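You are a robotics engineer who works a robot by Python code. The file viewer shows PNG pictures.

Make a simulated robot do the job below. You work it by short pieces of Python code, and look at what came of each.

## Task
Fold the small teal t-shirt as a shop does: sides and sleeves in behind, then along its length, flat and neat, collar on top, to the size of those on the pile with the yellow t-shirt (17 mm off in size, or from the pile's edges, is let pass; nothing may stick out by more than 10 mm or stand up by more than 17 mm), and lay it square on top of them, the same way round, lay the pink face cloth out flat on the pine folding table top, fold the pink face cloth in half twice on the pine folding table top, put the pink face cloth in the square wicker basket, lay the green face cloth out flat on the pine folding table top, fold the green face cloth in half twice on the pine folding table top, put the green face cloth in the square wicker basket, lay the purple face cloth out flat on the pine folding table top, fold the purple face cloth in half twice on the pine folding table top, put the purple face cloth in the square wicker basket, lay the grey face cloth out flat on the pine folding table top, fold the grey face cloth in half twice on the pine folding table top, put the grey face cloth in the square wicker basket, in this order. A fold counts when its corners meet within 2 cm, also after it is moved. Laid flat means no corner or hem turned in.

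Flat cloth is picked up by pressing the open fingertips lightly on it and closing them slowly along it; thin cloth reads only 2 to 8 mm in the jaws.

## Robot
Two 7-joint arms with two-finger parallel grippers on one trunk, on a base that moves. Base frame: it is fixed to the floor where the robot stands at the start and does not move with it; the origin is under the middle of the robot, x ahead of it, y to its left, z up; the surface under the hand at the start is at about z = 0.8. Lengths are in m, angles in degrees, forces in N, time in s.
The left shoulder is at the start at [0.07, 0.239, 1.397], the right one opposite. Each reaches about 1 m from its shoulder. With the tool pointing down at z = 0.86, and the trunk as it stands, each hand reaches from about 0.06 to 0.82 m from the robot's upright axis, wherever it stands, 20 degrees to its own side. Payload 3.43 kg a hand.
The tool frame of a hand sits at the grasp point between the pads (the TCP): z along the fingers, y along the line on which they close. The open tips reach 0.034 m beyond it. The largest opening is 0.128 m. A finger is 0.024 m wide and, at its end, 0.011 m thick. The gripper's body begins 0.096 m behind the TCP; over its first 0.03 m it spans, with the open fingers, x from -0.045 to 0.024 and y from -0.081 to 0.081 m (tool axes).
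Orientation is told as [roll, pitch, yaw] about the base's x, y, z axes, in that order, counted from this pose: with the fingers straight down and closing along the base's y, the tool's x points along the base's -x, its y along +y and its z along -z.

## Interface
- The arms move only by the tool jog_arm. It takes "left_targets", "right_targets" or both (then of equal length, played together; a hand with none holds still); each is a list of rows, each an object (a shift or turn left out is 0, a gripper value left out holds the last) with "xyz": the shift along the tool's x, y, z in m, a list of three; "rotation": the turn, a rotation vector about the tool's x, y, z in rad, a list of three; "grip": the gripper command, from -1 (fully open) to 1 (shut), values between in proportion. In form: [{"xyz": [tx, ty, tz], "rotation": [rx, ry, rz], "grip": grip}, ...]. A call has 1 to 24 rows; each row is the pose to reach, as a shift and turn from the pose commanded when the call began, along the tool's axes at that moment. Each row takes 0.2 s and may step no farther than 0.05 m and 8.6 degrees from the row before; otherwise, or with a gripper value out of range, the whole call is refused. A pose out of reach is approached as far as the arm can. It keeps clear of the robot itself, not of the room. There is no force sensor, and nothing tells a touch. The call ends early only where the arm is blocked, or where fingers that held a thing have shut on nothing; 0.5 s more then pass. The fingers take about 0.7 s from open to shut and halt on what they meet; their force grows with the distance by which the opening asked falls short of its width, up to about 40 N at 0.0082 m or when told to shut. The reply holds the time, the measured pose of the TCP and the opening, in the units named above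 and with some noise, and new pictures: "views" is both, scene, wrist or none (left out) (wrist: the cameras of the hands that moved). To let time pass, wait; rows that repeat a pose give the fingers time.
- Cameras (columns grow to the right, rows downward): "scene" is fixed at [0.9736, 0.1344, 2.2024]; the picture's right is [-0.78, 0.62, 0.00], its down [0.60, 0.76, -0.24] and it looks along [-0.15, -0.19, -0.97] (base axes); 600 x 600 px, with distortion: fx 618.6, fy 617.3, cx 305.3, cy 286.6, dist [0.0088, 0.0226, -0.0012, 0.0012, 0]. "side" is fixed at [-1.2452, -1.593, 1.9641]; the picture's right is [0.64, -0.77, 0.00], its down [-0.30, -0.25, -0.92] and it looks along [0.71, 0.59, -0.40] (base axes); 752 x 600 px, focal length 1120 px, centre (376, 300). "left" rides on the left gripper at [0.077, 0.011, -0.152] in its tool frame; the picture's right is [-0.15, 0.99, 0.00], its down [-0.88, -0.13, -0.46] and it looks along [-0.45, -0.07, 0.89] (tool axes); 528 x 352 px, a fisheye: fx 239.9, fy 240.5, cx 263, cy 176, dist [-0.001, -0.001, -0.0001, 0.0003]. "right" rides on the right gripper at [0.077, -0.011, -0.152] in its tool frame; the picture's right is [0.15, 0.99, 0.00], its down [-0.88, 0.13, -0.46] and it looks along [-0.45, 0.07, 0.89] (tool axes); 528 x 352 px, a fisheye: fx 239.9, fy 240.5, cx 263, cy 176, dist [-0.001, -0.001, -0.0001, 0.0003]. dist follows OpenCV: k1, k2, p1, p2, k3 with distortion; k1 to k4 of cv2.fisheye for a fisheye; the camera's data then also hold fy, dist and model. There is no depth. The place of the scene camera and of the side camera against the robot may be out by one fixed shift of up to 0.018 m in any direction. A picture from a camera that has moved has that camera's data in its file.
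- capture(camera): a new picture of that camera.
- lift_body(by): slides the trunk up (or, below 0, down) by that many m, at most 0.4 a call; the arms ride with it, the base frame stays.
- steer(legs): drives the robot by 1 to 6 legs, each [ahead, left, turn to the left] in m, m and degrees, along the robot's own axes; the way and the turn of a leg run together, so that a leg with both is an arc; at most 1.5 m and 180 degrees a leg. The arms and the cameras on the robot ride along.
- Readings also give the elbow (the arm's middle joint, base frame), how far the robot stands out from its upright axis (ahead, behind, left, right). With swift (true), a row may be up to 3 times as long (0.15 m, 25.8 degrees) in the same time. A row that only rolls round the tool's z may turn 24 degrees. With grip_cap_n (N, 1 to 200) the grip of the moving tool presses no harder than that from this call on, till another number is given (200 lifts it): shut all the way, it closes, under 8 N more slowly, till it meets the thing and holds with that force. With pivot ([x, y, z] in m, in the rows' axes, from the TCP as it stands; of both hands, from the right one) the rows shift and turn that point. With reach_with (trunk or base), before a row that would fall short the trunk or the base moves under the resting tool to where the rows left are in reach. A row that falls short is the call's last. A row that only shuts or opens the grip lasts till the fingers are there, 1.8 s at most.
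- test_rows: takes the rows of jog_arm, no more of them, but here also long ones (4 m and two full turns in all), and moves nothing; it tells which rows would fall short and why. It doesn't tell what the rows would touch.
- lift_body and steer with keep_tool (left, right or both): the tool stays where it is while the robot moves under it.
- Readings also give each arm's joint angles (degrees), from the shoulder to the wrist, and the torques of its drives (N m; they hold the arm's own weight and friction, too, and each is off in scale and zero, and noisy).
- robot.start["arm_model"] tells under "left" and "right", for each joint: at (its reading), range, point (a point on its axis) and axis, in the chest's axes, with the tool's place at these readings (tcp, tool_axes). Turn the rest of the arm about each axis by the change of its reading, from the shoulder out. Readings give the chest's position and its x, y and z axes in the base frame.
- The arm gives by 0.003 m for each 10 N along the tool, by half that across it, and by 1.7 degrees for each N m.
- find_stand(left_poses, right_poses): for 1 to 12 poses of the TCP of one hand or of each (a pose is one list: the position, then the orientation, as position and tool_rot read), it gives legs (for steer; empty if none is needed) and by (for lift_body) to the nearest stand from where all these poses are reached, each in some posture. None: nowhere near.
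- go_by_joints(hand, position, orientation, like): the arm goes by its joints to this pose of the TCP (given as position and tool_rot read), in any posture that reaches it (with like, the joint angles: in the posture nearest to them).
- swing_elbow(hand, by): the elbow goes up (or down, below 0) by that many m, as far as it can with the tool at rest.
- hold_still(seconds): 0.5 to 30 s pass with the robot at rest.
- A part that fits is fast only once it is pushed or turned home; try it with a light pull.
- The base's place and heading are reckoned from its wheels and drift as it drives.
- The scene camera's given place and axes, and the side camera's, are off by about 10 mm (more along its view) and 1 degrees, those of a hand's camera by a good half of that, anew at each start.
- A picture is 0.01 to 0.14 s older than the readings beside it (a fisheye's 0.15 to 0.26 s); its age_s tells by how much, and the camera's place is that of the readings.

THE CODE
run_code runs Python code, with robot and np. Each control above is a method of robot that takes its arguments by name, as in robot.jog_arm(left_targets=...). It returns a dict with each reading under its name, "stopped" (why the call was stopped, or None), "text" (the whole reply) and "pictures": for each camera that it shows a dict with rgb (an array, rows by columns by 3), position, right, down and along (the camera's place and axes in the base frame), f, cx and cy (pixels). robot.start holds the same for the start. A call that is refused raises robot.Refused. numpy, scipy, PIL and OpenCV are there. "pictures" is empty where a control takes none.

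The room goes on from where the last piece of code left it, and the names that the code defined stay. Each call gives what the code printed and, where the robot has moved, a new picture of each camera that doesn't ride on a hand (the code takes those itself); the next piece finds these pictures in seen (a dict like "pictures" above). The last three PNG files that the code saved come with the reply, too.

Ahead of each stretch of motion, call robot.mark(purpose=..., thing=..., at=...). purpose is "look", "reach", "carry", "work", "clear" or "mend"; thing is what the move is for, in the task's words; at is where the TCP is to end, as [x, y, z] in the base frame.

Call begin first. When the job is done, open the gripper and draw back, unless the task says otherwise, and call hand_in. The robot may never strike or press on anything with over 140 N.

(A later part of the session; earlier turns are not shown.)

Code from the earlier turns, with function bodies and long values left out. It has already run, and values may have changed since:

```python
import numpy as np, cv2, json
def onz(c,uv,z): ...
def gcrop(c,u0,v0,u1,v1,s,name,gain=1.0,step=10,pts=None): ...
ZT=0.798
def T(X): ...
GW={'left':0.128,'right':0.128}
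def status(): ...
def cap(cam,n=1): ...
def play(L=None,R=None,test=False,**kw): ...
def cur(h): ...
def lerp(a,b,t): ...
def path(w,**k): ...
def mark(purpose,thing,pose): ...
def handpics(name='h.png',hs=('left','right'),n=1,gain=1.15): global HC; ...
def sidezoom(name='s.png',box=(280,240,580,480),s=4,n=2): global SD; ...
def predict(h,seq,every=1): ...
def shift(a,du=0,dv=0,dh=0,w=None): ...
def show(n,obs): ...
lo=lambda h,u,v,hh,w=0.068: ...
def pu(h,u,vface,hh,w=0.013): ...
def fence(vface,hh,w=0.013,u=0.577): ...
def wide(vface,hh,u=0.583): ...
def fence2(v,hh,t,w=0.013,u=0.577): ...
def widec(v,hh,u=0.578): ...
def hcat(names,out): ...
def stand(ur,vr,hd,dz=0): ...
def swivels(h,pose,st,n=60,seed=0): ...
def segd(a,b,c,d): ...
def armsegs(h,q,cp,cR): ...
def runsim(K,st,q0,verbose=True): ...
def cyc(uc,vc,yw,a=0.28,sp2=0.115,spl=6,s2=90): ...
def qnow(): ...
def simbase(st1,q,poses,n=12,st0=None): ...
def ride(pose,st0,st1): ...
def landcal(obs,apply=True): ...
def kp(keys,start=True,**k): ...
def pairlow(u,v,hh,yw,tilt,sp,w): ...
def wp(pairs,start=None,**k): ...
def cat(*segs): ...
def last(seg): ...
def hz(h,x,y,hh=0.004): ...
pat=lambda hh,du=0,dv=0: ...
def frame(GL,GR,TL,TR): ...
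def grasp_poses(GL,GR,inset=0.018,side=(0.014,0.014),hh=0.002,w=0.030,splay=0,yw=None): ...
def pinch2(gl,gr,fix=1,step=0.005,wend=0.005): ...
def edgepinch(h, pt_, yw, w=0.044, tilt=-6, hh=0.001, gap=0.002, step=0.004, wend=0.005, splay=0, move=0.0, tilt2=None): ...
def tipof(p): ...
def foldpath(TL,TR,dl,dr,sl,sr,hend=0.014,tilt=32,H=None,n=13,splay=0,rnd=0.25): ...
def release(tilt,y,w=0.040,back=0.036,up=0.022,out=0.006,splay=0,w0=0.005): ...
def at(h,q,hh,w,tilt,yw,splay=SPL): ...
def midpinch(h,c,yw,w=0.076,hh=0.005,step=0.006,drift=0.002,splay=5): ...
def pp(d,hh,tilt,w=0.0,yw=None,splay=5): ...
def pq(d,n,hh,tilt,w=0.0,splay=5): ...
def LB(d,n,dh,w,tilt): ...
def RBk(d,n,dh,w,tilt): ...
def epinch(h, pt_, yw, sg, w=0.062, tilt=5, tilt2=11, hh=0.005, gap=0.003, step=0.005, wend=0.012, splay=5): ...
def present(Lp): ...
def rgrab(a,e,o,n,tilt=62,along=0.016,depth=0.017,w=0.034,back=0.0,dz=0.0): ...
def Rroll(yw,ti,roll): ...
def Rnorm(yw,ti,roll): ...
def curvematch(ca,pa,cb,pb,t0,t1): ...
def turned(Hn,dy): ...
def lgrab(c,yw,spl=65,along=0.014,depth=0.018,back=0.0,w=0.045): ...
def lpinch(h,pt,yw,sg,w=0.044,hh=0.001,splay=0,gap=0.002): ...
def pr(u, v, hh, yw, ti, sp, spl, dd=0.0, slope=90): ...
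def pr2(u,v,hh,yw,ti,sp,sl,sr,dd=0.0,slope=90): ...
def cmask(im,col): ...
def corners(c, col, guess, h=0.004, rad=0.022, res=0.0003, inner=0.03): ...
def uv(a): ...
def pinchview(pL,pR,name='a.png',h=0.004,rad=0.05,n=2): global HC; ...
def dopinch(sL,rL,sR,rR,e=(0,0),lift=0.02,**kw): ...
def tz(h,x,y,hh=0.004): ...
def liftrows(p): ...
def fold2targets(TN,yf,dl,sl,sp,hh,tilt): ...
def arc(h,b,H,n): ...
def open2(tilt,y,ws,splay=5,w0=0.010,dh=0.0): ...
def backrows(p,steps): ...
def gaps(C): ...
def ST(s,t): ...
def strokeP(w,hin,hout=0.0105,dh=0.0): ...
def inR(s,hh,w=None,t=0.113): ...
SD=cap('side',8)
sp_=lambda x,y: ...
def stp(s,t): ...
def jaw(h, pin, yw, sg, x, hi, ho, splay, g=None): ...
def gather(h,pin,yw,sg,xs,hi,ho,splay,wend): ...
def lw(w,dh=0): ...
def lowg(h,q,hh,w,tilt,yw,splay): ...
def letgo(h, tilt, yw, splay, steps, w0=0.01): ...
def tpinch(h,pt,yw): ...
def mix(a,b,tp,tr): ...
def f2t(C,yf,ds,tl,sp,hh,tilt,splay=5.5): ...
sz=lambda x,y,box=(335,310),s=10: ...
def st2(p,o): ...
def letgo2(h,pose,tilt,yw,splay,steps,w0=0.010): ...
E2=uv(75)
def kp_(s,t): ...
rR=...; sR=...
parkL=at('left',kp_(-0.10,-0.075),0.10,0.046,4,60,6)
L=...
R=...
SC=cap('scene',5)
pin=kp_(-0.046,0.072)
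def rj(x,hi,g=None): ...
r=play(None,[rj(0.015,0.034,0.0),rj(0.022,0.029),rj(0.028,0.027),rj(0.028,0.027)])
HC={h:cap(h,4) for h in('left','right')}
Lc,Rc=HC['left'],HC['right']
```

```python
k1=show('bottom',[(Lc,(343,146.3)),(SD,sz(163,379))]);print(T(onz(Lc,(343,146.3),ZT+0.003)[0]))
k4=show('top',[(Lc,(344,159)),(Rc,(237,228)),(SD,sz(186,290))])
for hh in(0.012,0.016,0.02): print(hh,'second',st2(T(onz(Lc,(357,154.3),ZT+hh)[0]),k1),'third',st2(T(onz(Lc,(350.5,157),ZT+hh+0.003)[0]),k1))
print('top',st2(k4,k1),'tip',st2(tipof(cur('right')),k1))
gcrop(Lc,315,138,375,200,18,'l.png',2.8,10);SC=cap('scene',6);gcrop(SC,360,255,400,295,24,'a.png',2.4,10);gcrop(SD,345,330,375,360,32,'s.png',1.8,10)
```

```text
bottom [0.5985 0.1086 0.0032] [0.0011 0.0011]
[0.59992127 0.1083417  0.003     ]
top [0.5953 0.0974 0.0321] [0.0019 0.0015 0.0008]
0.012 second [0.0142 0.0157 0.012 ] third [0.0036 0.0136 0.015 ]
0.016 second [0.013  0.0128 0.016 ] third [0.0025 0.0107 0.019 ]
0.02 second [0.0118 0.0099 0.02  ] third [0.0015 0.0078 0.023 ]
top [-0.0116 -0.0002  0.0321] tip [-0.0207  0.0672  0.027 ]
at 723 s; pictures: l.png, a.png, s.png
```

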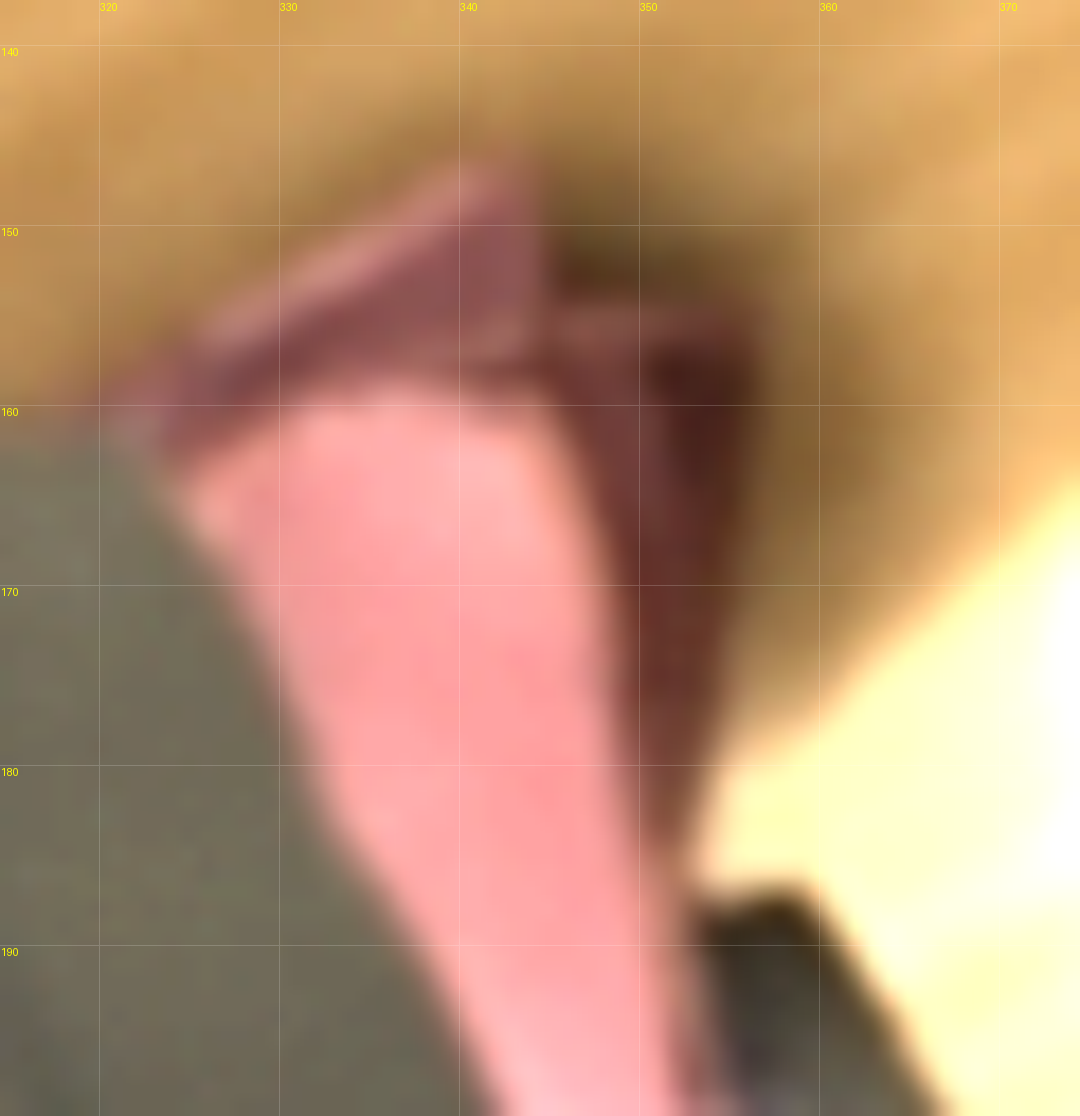

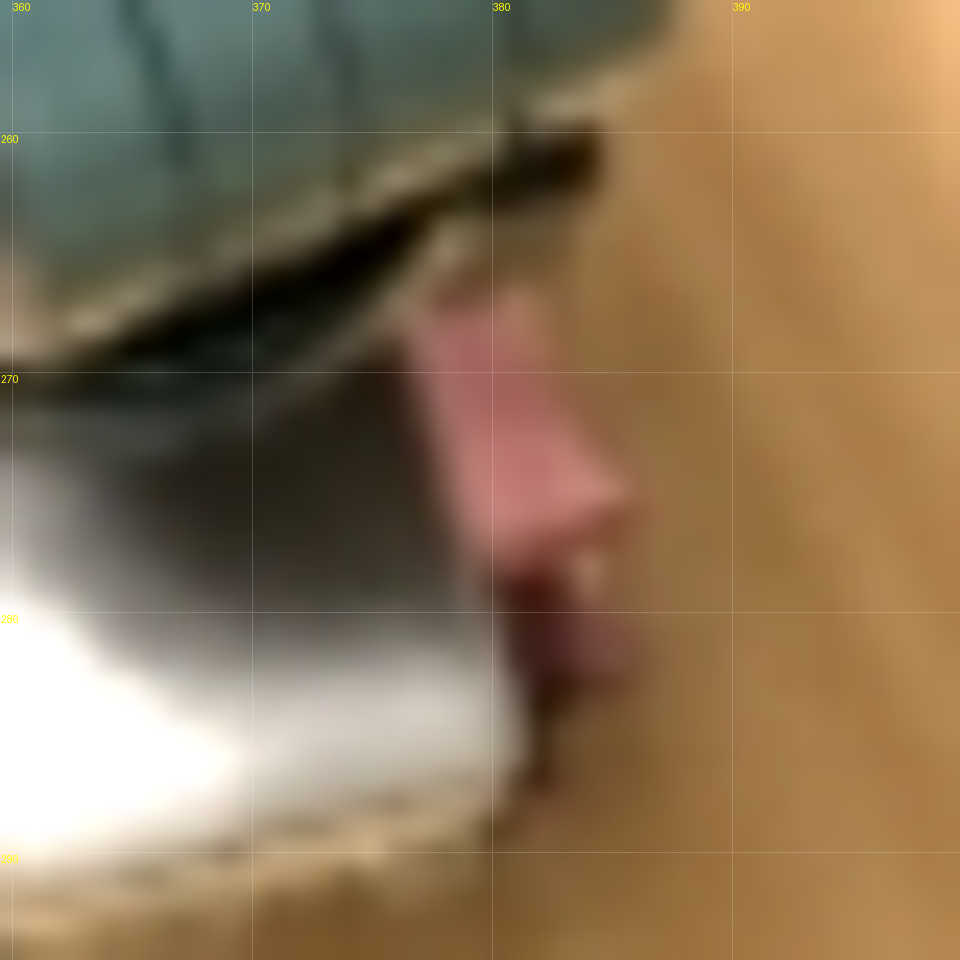

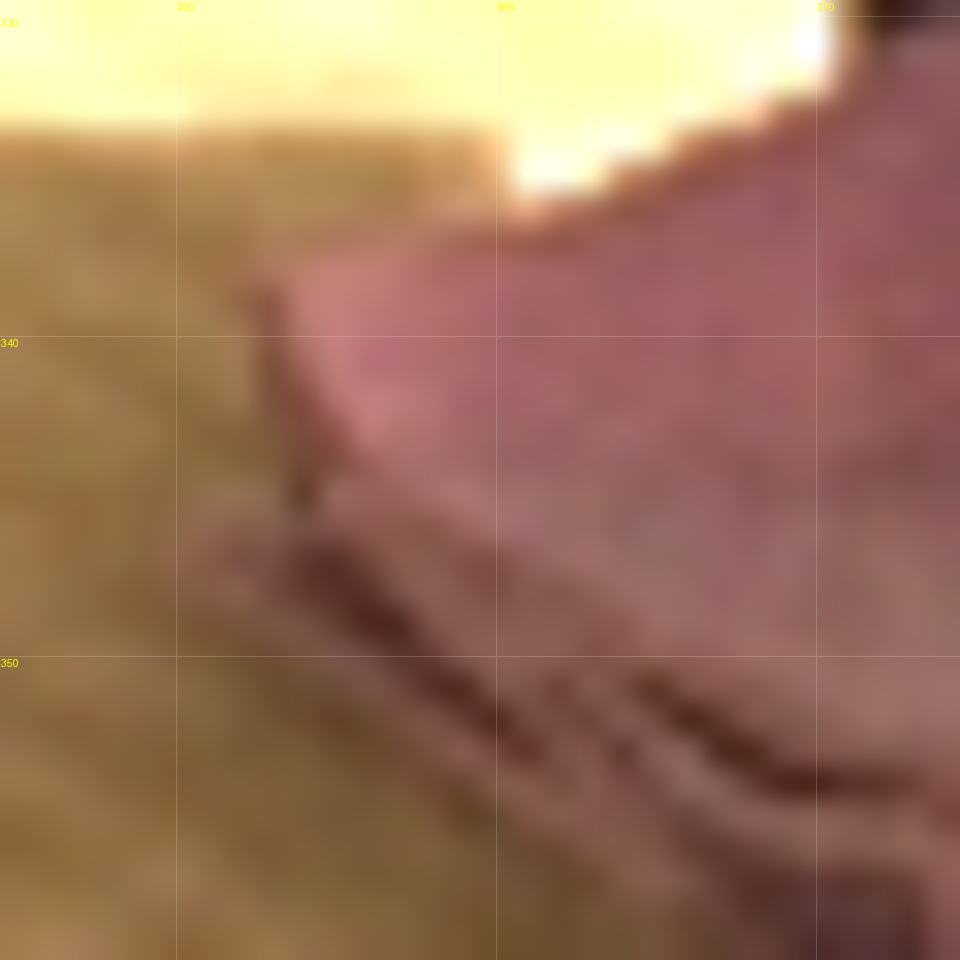

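```python
K1=np.array([0.599,0.1085])
hov=jaw('right',kp_(-0.040,0.018),75,+1,0.044,0.062,0.062,2)
R=[rj(0.038,0.029),rj(0.046,0.035),rj(0.046,0.048)]+path([rj(0.046,0.048),shift(lerp(rj(0.046,0.048),hov,0.3),dh=0.012),hov],step=0.02)
mark('mend','pink face cloth',hov);predict('right',R)
r=play(None,R);status();HC={h:cap(h,4) for h in('left','right')};Lc,Rc=HC['left'],HC['right']
gcrop(Lc,250,135,400,255,8,'l.png',2.0,10);gcrop(Rc,200,50,370,210,7,'r.png',1.35,10);sidezoom(box=(335,310,455,400),s=10,n=3)
```

```text
right elbow v range -0.21 -0.21 h min 0.48 end [ 0.62 -0.21  0.5 ] q [79, -4, -120, 87, 81, -60, -70] res 0.0002
left tcp [0.4943 0.0438 0.133 ] err [ 0.1  0.5 -0.7] ori [-30.    0.   -7.3] w 0.0473 elbow [0.53 0.37 0.36] q [53, 26, -96, 132, 43, -98, 74]
right tcp [0.6123 0.0865 0.096 ] err [-0.5  0.3  0. ] ori [165.1   0.5   1.8] w 0.0435 elbow [ 0.62 -0.21  0.5 ] q [80, -4, -120, 88, 81, -60, -68]
t 724.9 stopped None chest z 1.3954
at 725 s; pictures: scene, side, l.png, r.png, s.png
```

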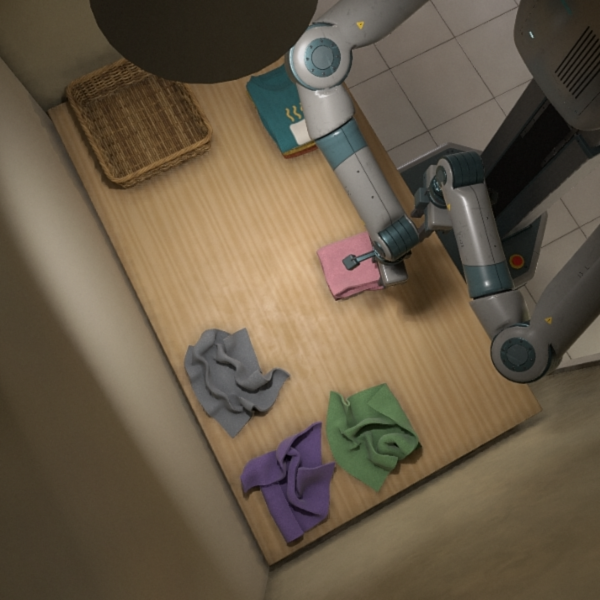

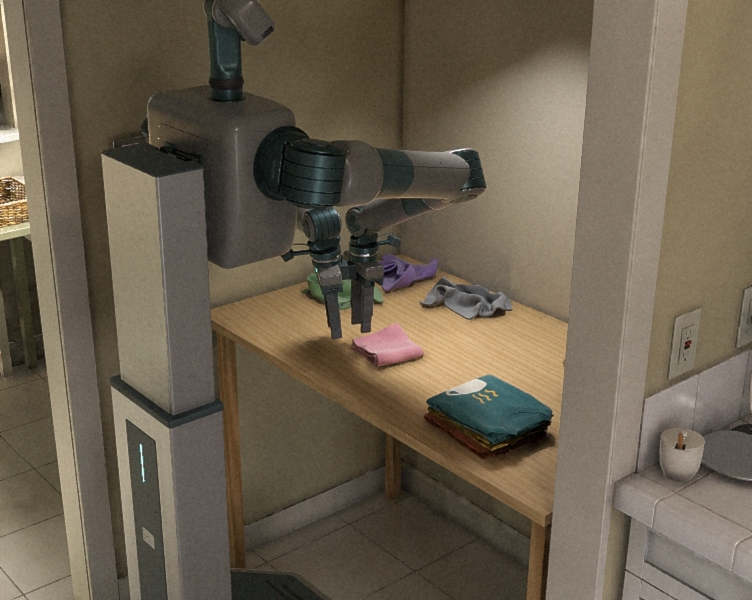

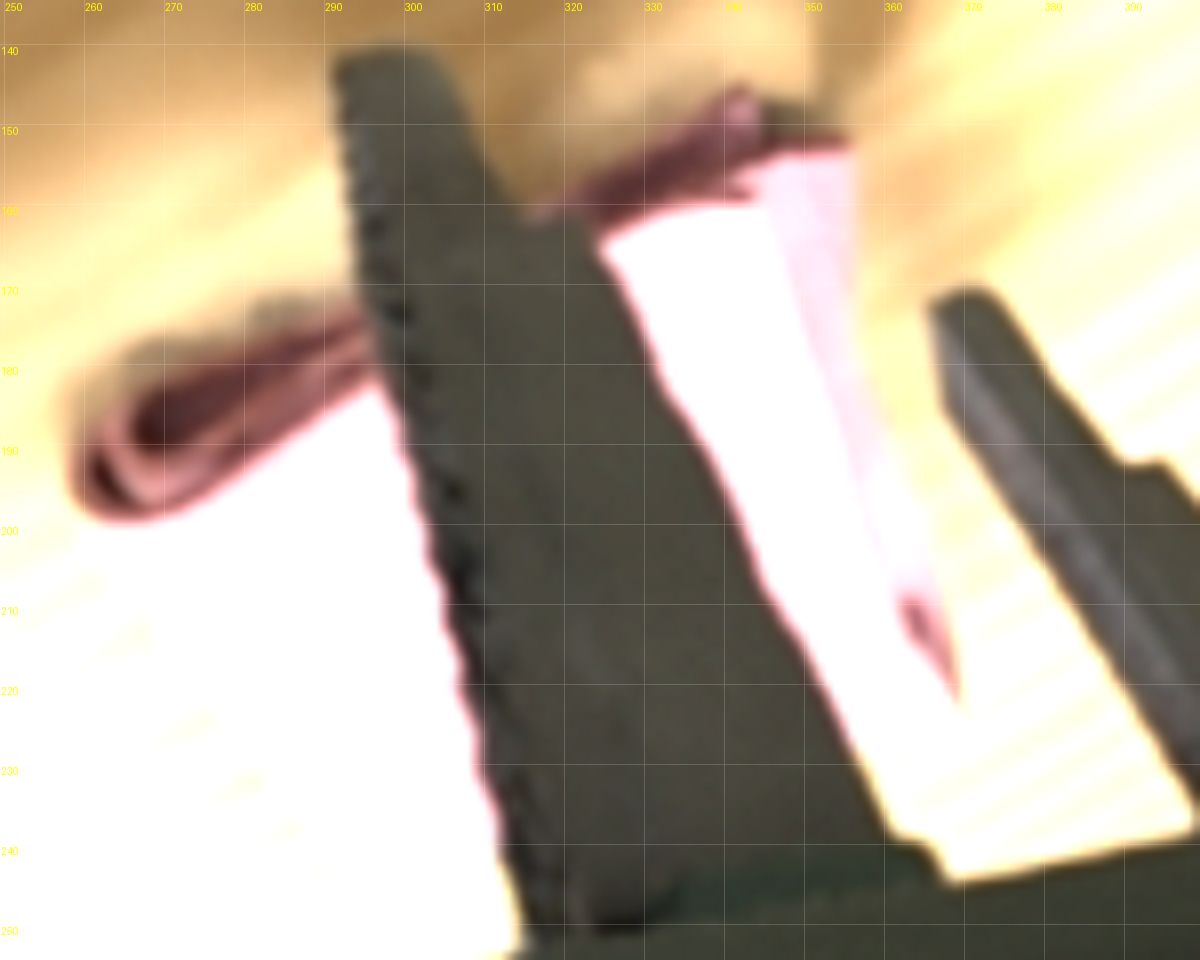

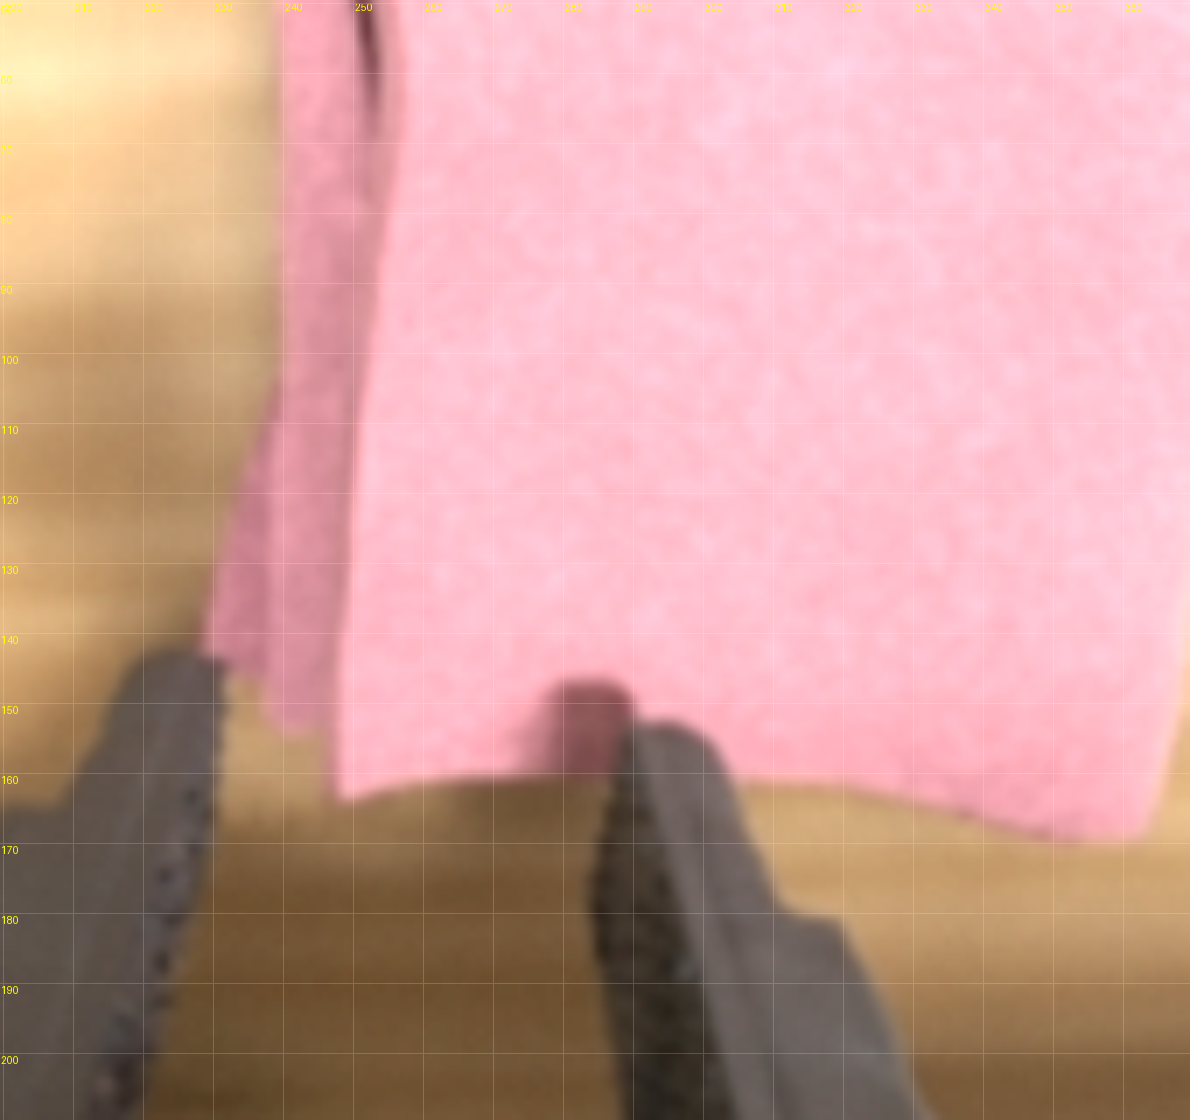

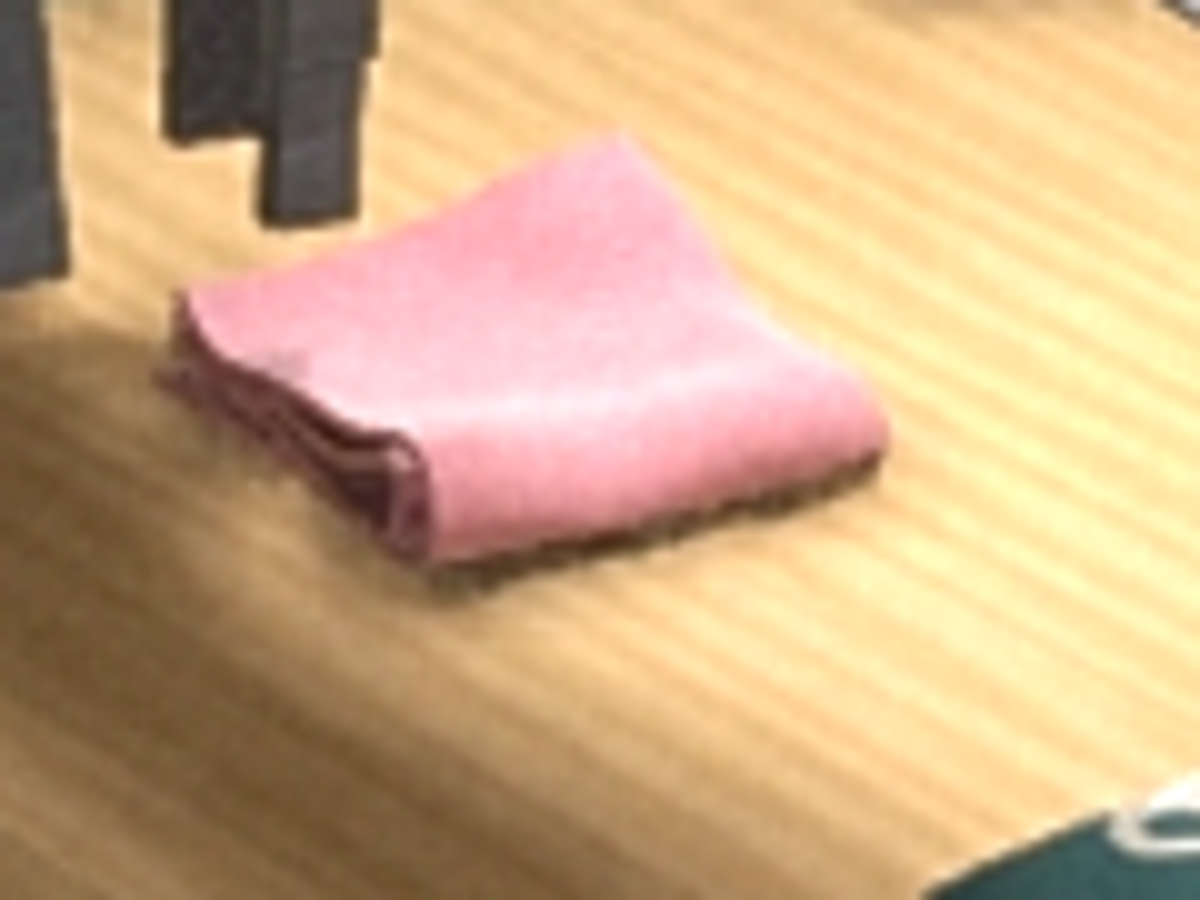

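```python
gcrop(Lc,315,138,375,200,18,'l.png',1.2,10)
k1=show('bottom',[(Lc,(343.2,145.2)),(SD,sz(158,379))]);print(T(onz(Lc,(343.2,145.2),ZT+0.003)[0]))
k2=show('second',[(Lc,(356,152.5)),(Rc,(227.5,144))])
k3=show('third',[(Lc,(349,153.5)),(Rc,(236.8,153))])
k4=show('top',[(Lc,(344,159.5)),(Rc,(247,163.7)),(SD,sz(180,292))])
gaps({'k1':k1,'k2':k2,'k3':k3,'k4':k4})
for n,p in(('k2',k2),('k3',k3),('k4',k4)): print(n,st2(p,k1))
```

```text
bottom [0.5977 0.1097 0.003 ] [0.001 0.001]
[0.59882829 0.10945518 0.003     ]
second [0.6111 0.1169 0.0156] [0.0012 0.0012]
third [0.6025 0.1081 0.0202] [0.0009 0.0009]
top [0.5956 0.0983 0.0315] [0.0017 0.0009 0.0014]
k1 k2 xy 15.2 3d 19.7 | k1 k3 xy 5.1 3d 18.0 | k1 k4 xy 11.7 3d 30.8 | k2 k3 xy 12.3 3d 13.1 | k2 k4 xy 24.2 3d 29.0 | k3 k4 xy 12.0 3d 16.5 | 
k2 [0.0103 0.0111 0.0156]
k3 [-0.0003  0.005   0.0202]
k4 [-0.0116  0.0009  0.0315]
at 725 s; pictures: l.png
```

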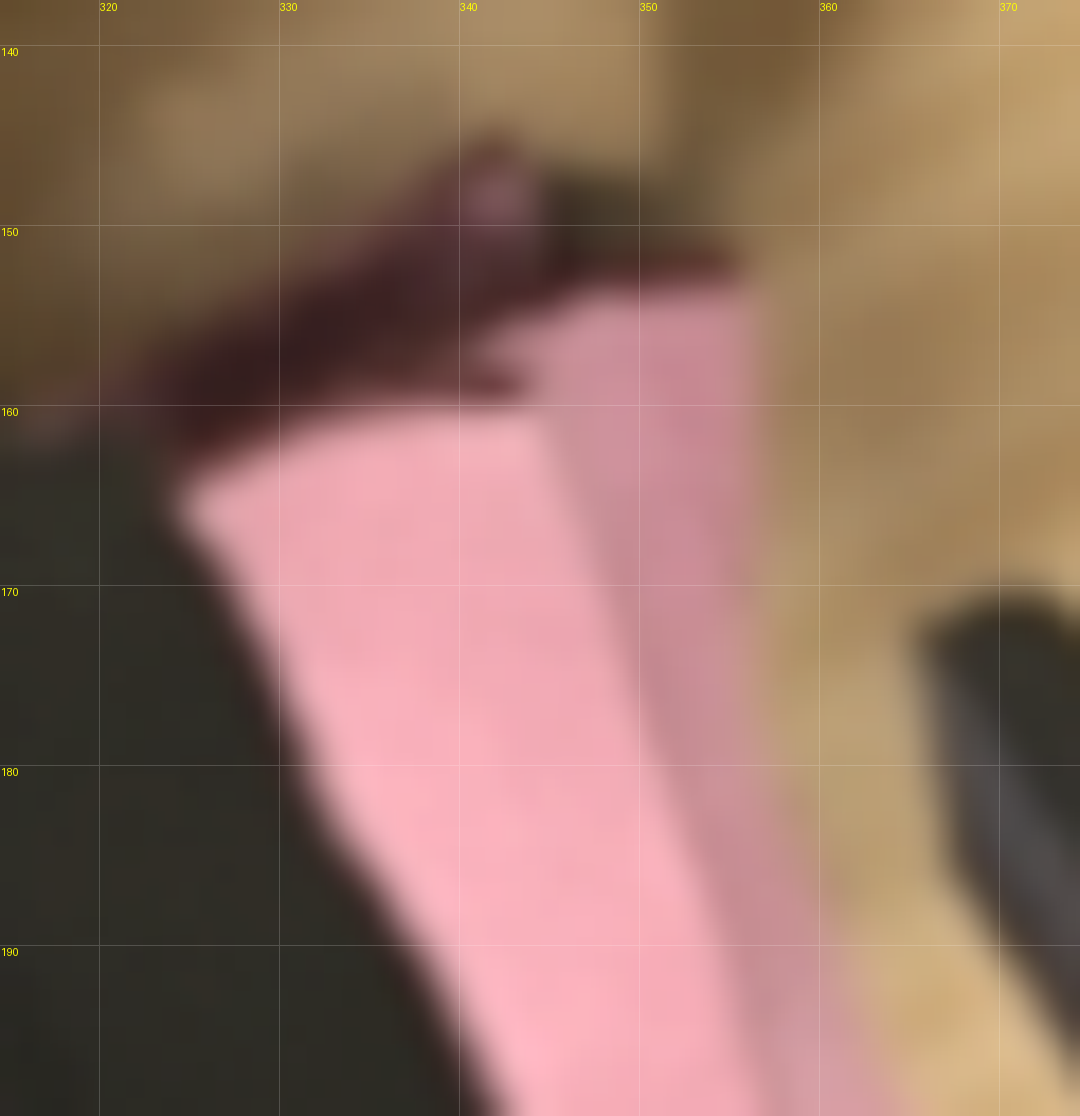

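```python
K1=np.array([0.598,0.1095])
xs=[0.040,0.035,0.031,0.027,0.023,0.019,0.015,0.011]
pin=kp_(-0.043,0.016)
sR,rR=gather('right',pin,75,+1,xs,[0.0205,0.0205,0.0205,0.021,0.0215,0.022,0.023,0.024],[0.025,0.025,0.025,0.025,0.025,0.025,0.0255,0.026],2,0.004)
mark('mend','pink face cloth',rR[-1])
R=path([cur('right'),shift(sR,dh=0.012),sR],step=0.013)+rR+[shift(rR[-1],dh=0.002),shift(rR[-1],*(E2*0.002),0.010),shift(rR[-1],*(E2*0.005),0.022)]
r=play(None,R,grip_cap_n=10)
if r['stopped']: GW['right']=0.0
status();HC={h:cap(h,4) for h in('left','right')};Lc,Rc=HC['left'],HC['right']
gcrop(Lc,250,135,400,255,8,'l.png',1.5,10);gcrop(Rc,200,50,370,210,7,'r.png',1.35,10);sidezoom(box=(335,310,455,400),s=10,n=3)
```

```text
left tcp [0.4938 0.0435 0.1333] err [-0.4  0.2 -0.4] ori [-30.    0.   -7.3] w 0.0473 elbow [0.52 0.37 0.36] q [53, 26, -96, 132, 43, -98, 74]
right tcp [0.6034 0.0639 0.08  ] err [-0.2 -0.4  0.2] ori [165.1  10.4  -0.6] w 0.0032 elbow [ 0.62 -0.27  0.49] q [78, 4, -122, 97, 68, -50, -62]
t 729.1 stopped None chest z 1.3966
at 729 s; pictures: scene, side, l.png, r.png, s.png
```

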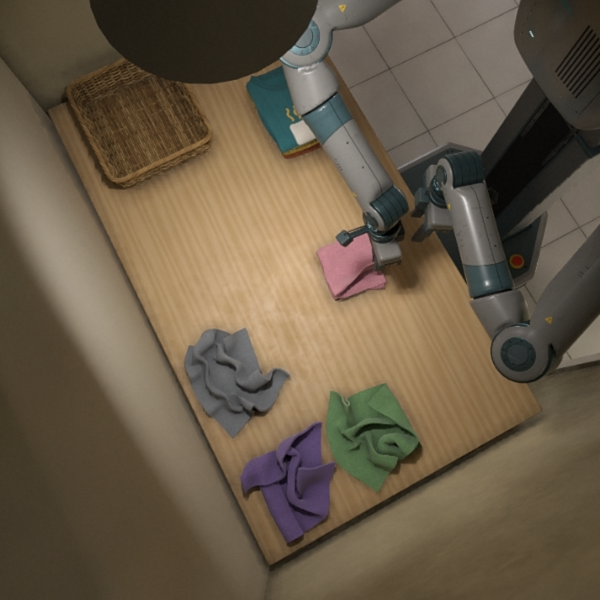

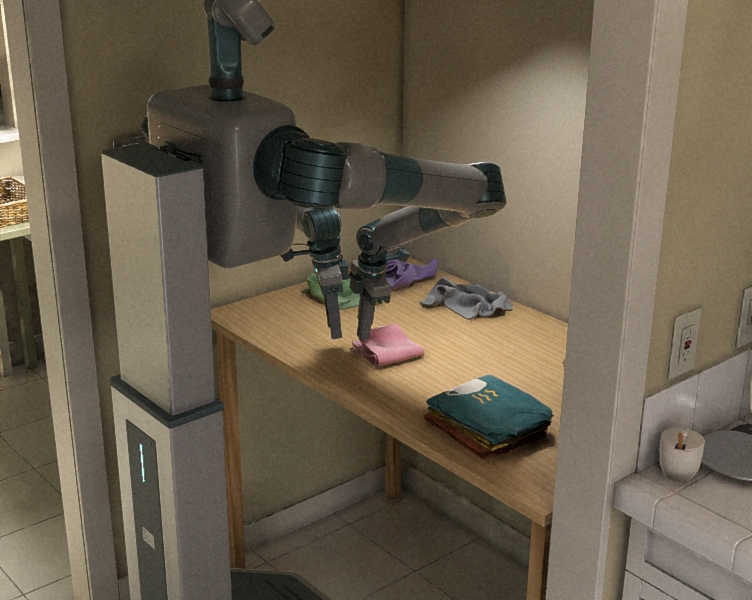

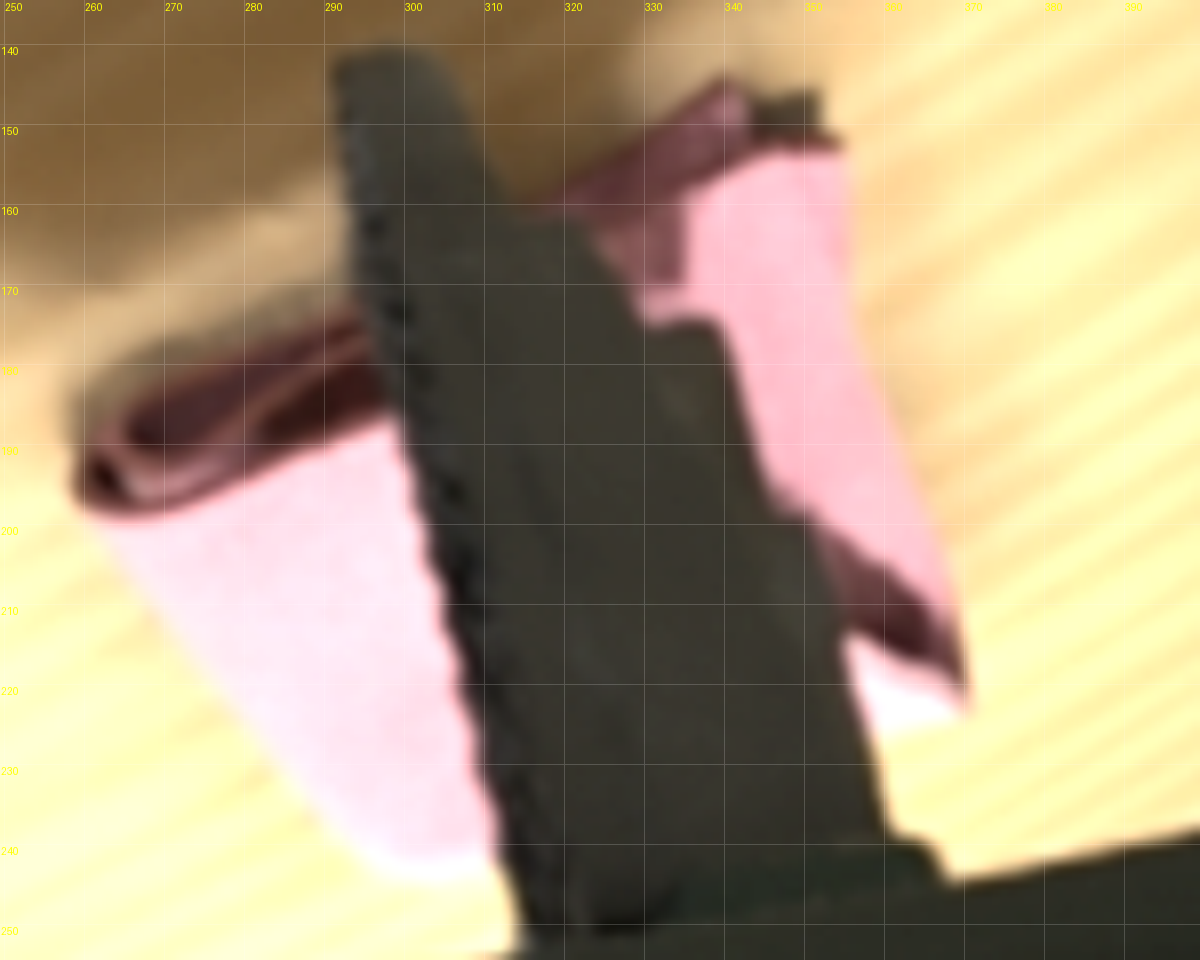

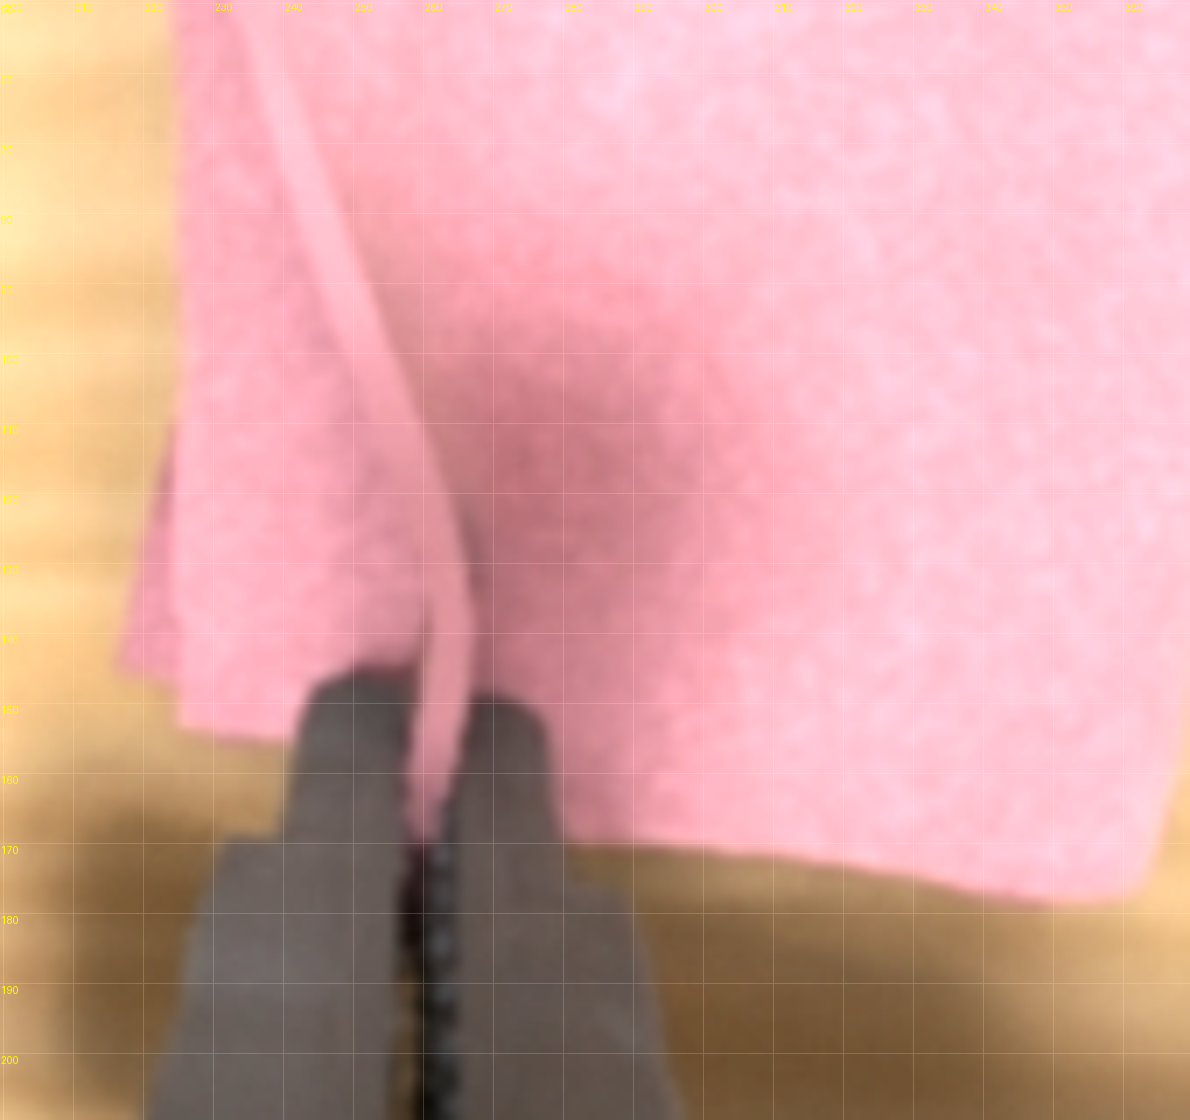

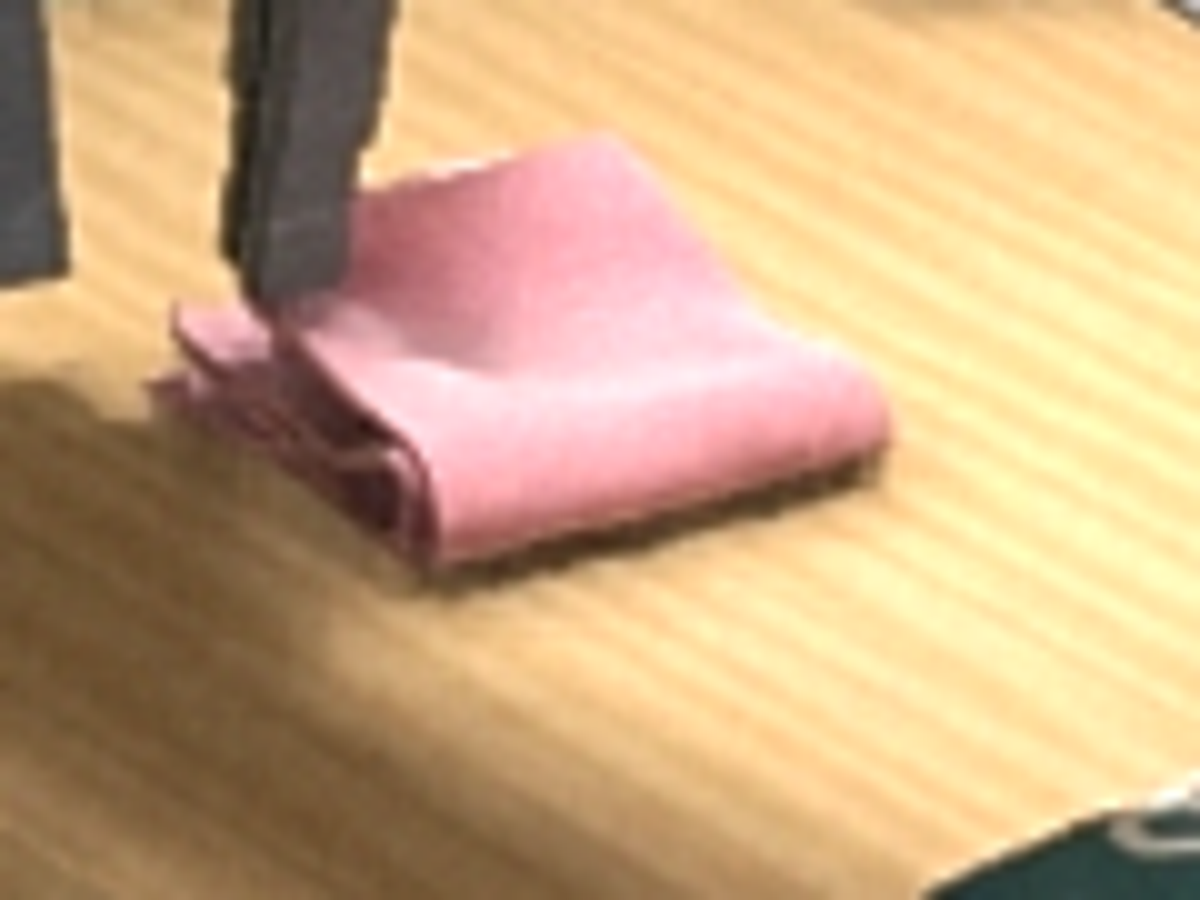

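```python
print(st2(tipof(cur('right')),np.array([*K1,0])))
a1=at('right',kp_(-0.027,0.019),0.046,0,-4,75,2);a2=at('right',kp_(-0.020,0.020),0.030,0,-18,75,2)
R=path([cur('right'),a1,a2],step=0.006,ang=6);print(len(R));predict('right',R)
mark('work','pink face cloth',a2)
r=play(None,R)
status();HC={h:cap(h,4) for h in('left','right')};Lc,Rc=HC['left'],HC['right']
gcrop(Lc,250,135,400,255,8,'l.png',1.7,10);gcrop(Rc,200,50,370,210,7,'r.png',1.35,10);sidezoom(box=(335,310,455,400),s=10,n=3)
```

```text
[-0.036   0.016   0.0464]
8
right elbow v range -0.25 -0.12 h min 0.47 end [ 0.59 -0.12  0.47] q [74, -17, -124, 64, 93, -75, -81] res 0.0
left tcp [0.4939 0.0438 0.1333] err [-0.4  0.5 -0.4] ori [-30.    0.   -7.3] w 0.0473 elbow [0.52 0.37 0.36] q [53, 26, -96, 132, 43, -98, 74]
right tcp [0.6164 0.0949 0.0617] err [ 0.4  0.1 -0.6] ori [163.5 -16.7   6.6] w 0.0032 elbow [ 0.59 -0.13  0.46] q [72, -15, -120, 66, 89, -78, -80]
t 731.7 stopped None chest z 1.3965
at 732 s; pictures: scene, side, l.png, r.png, s.png
```

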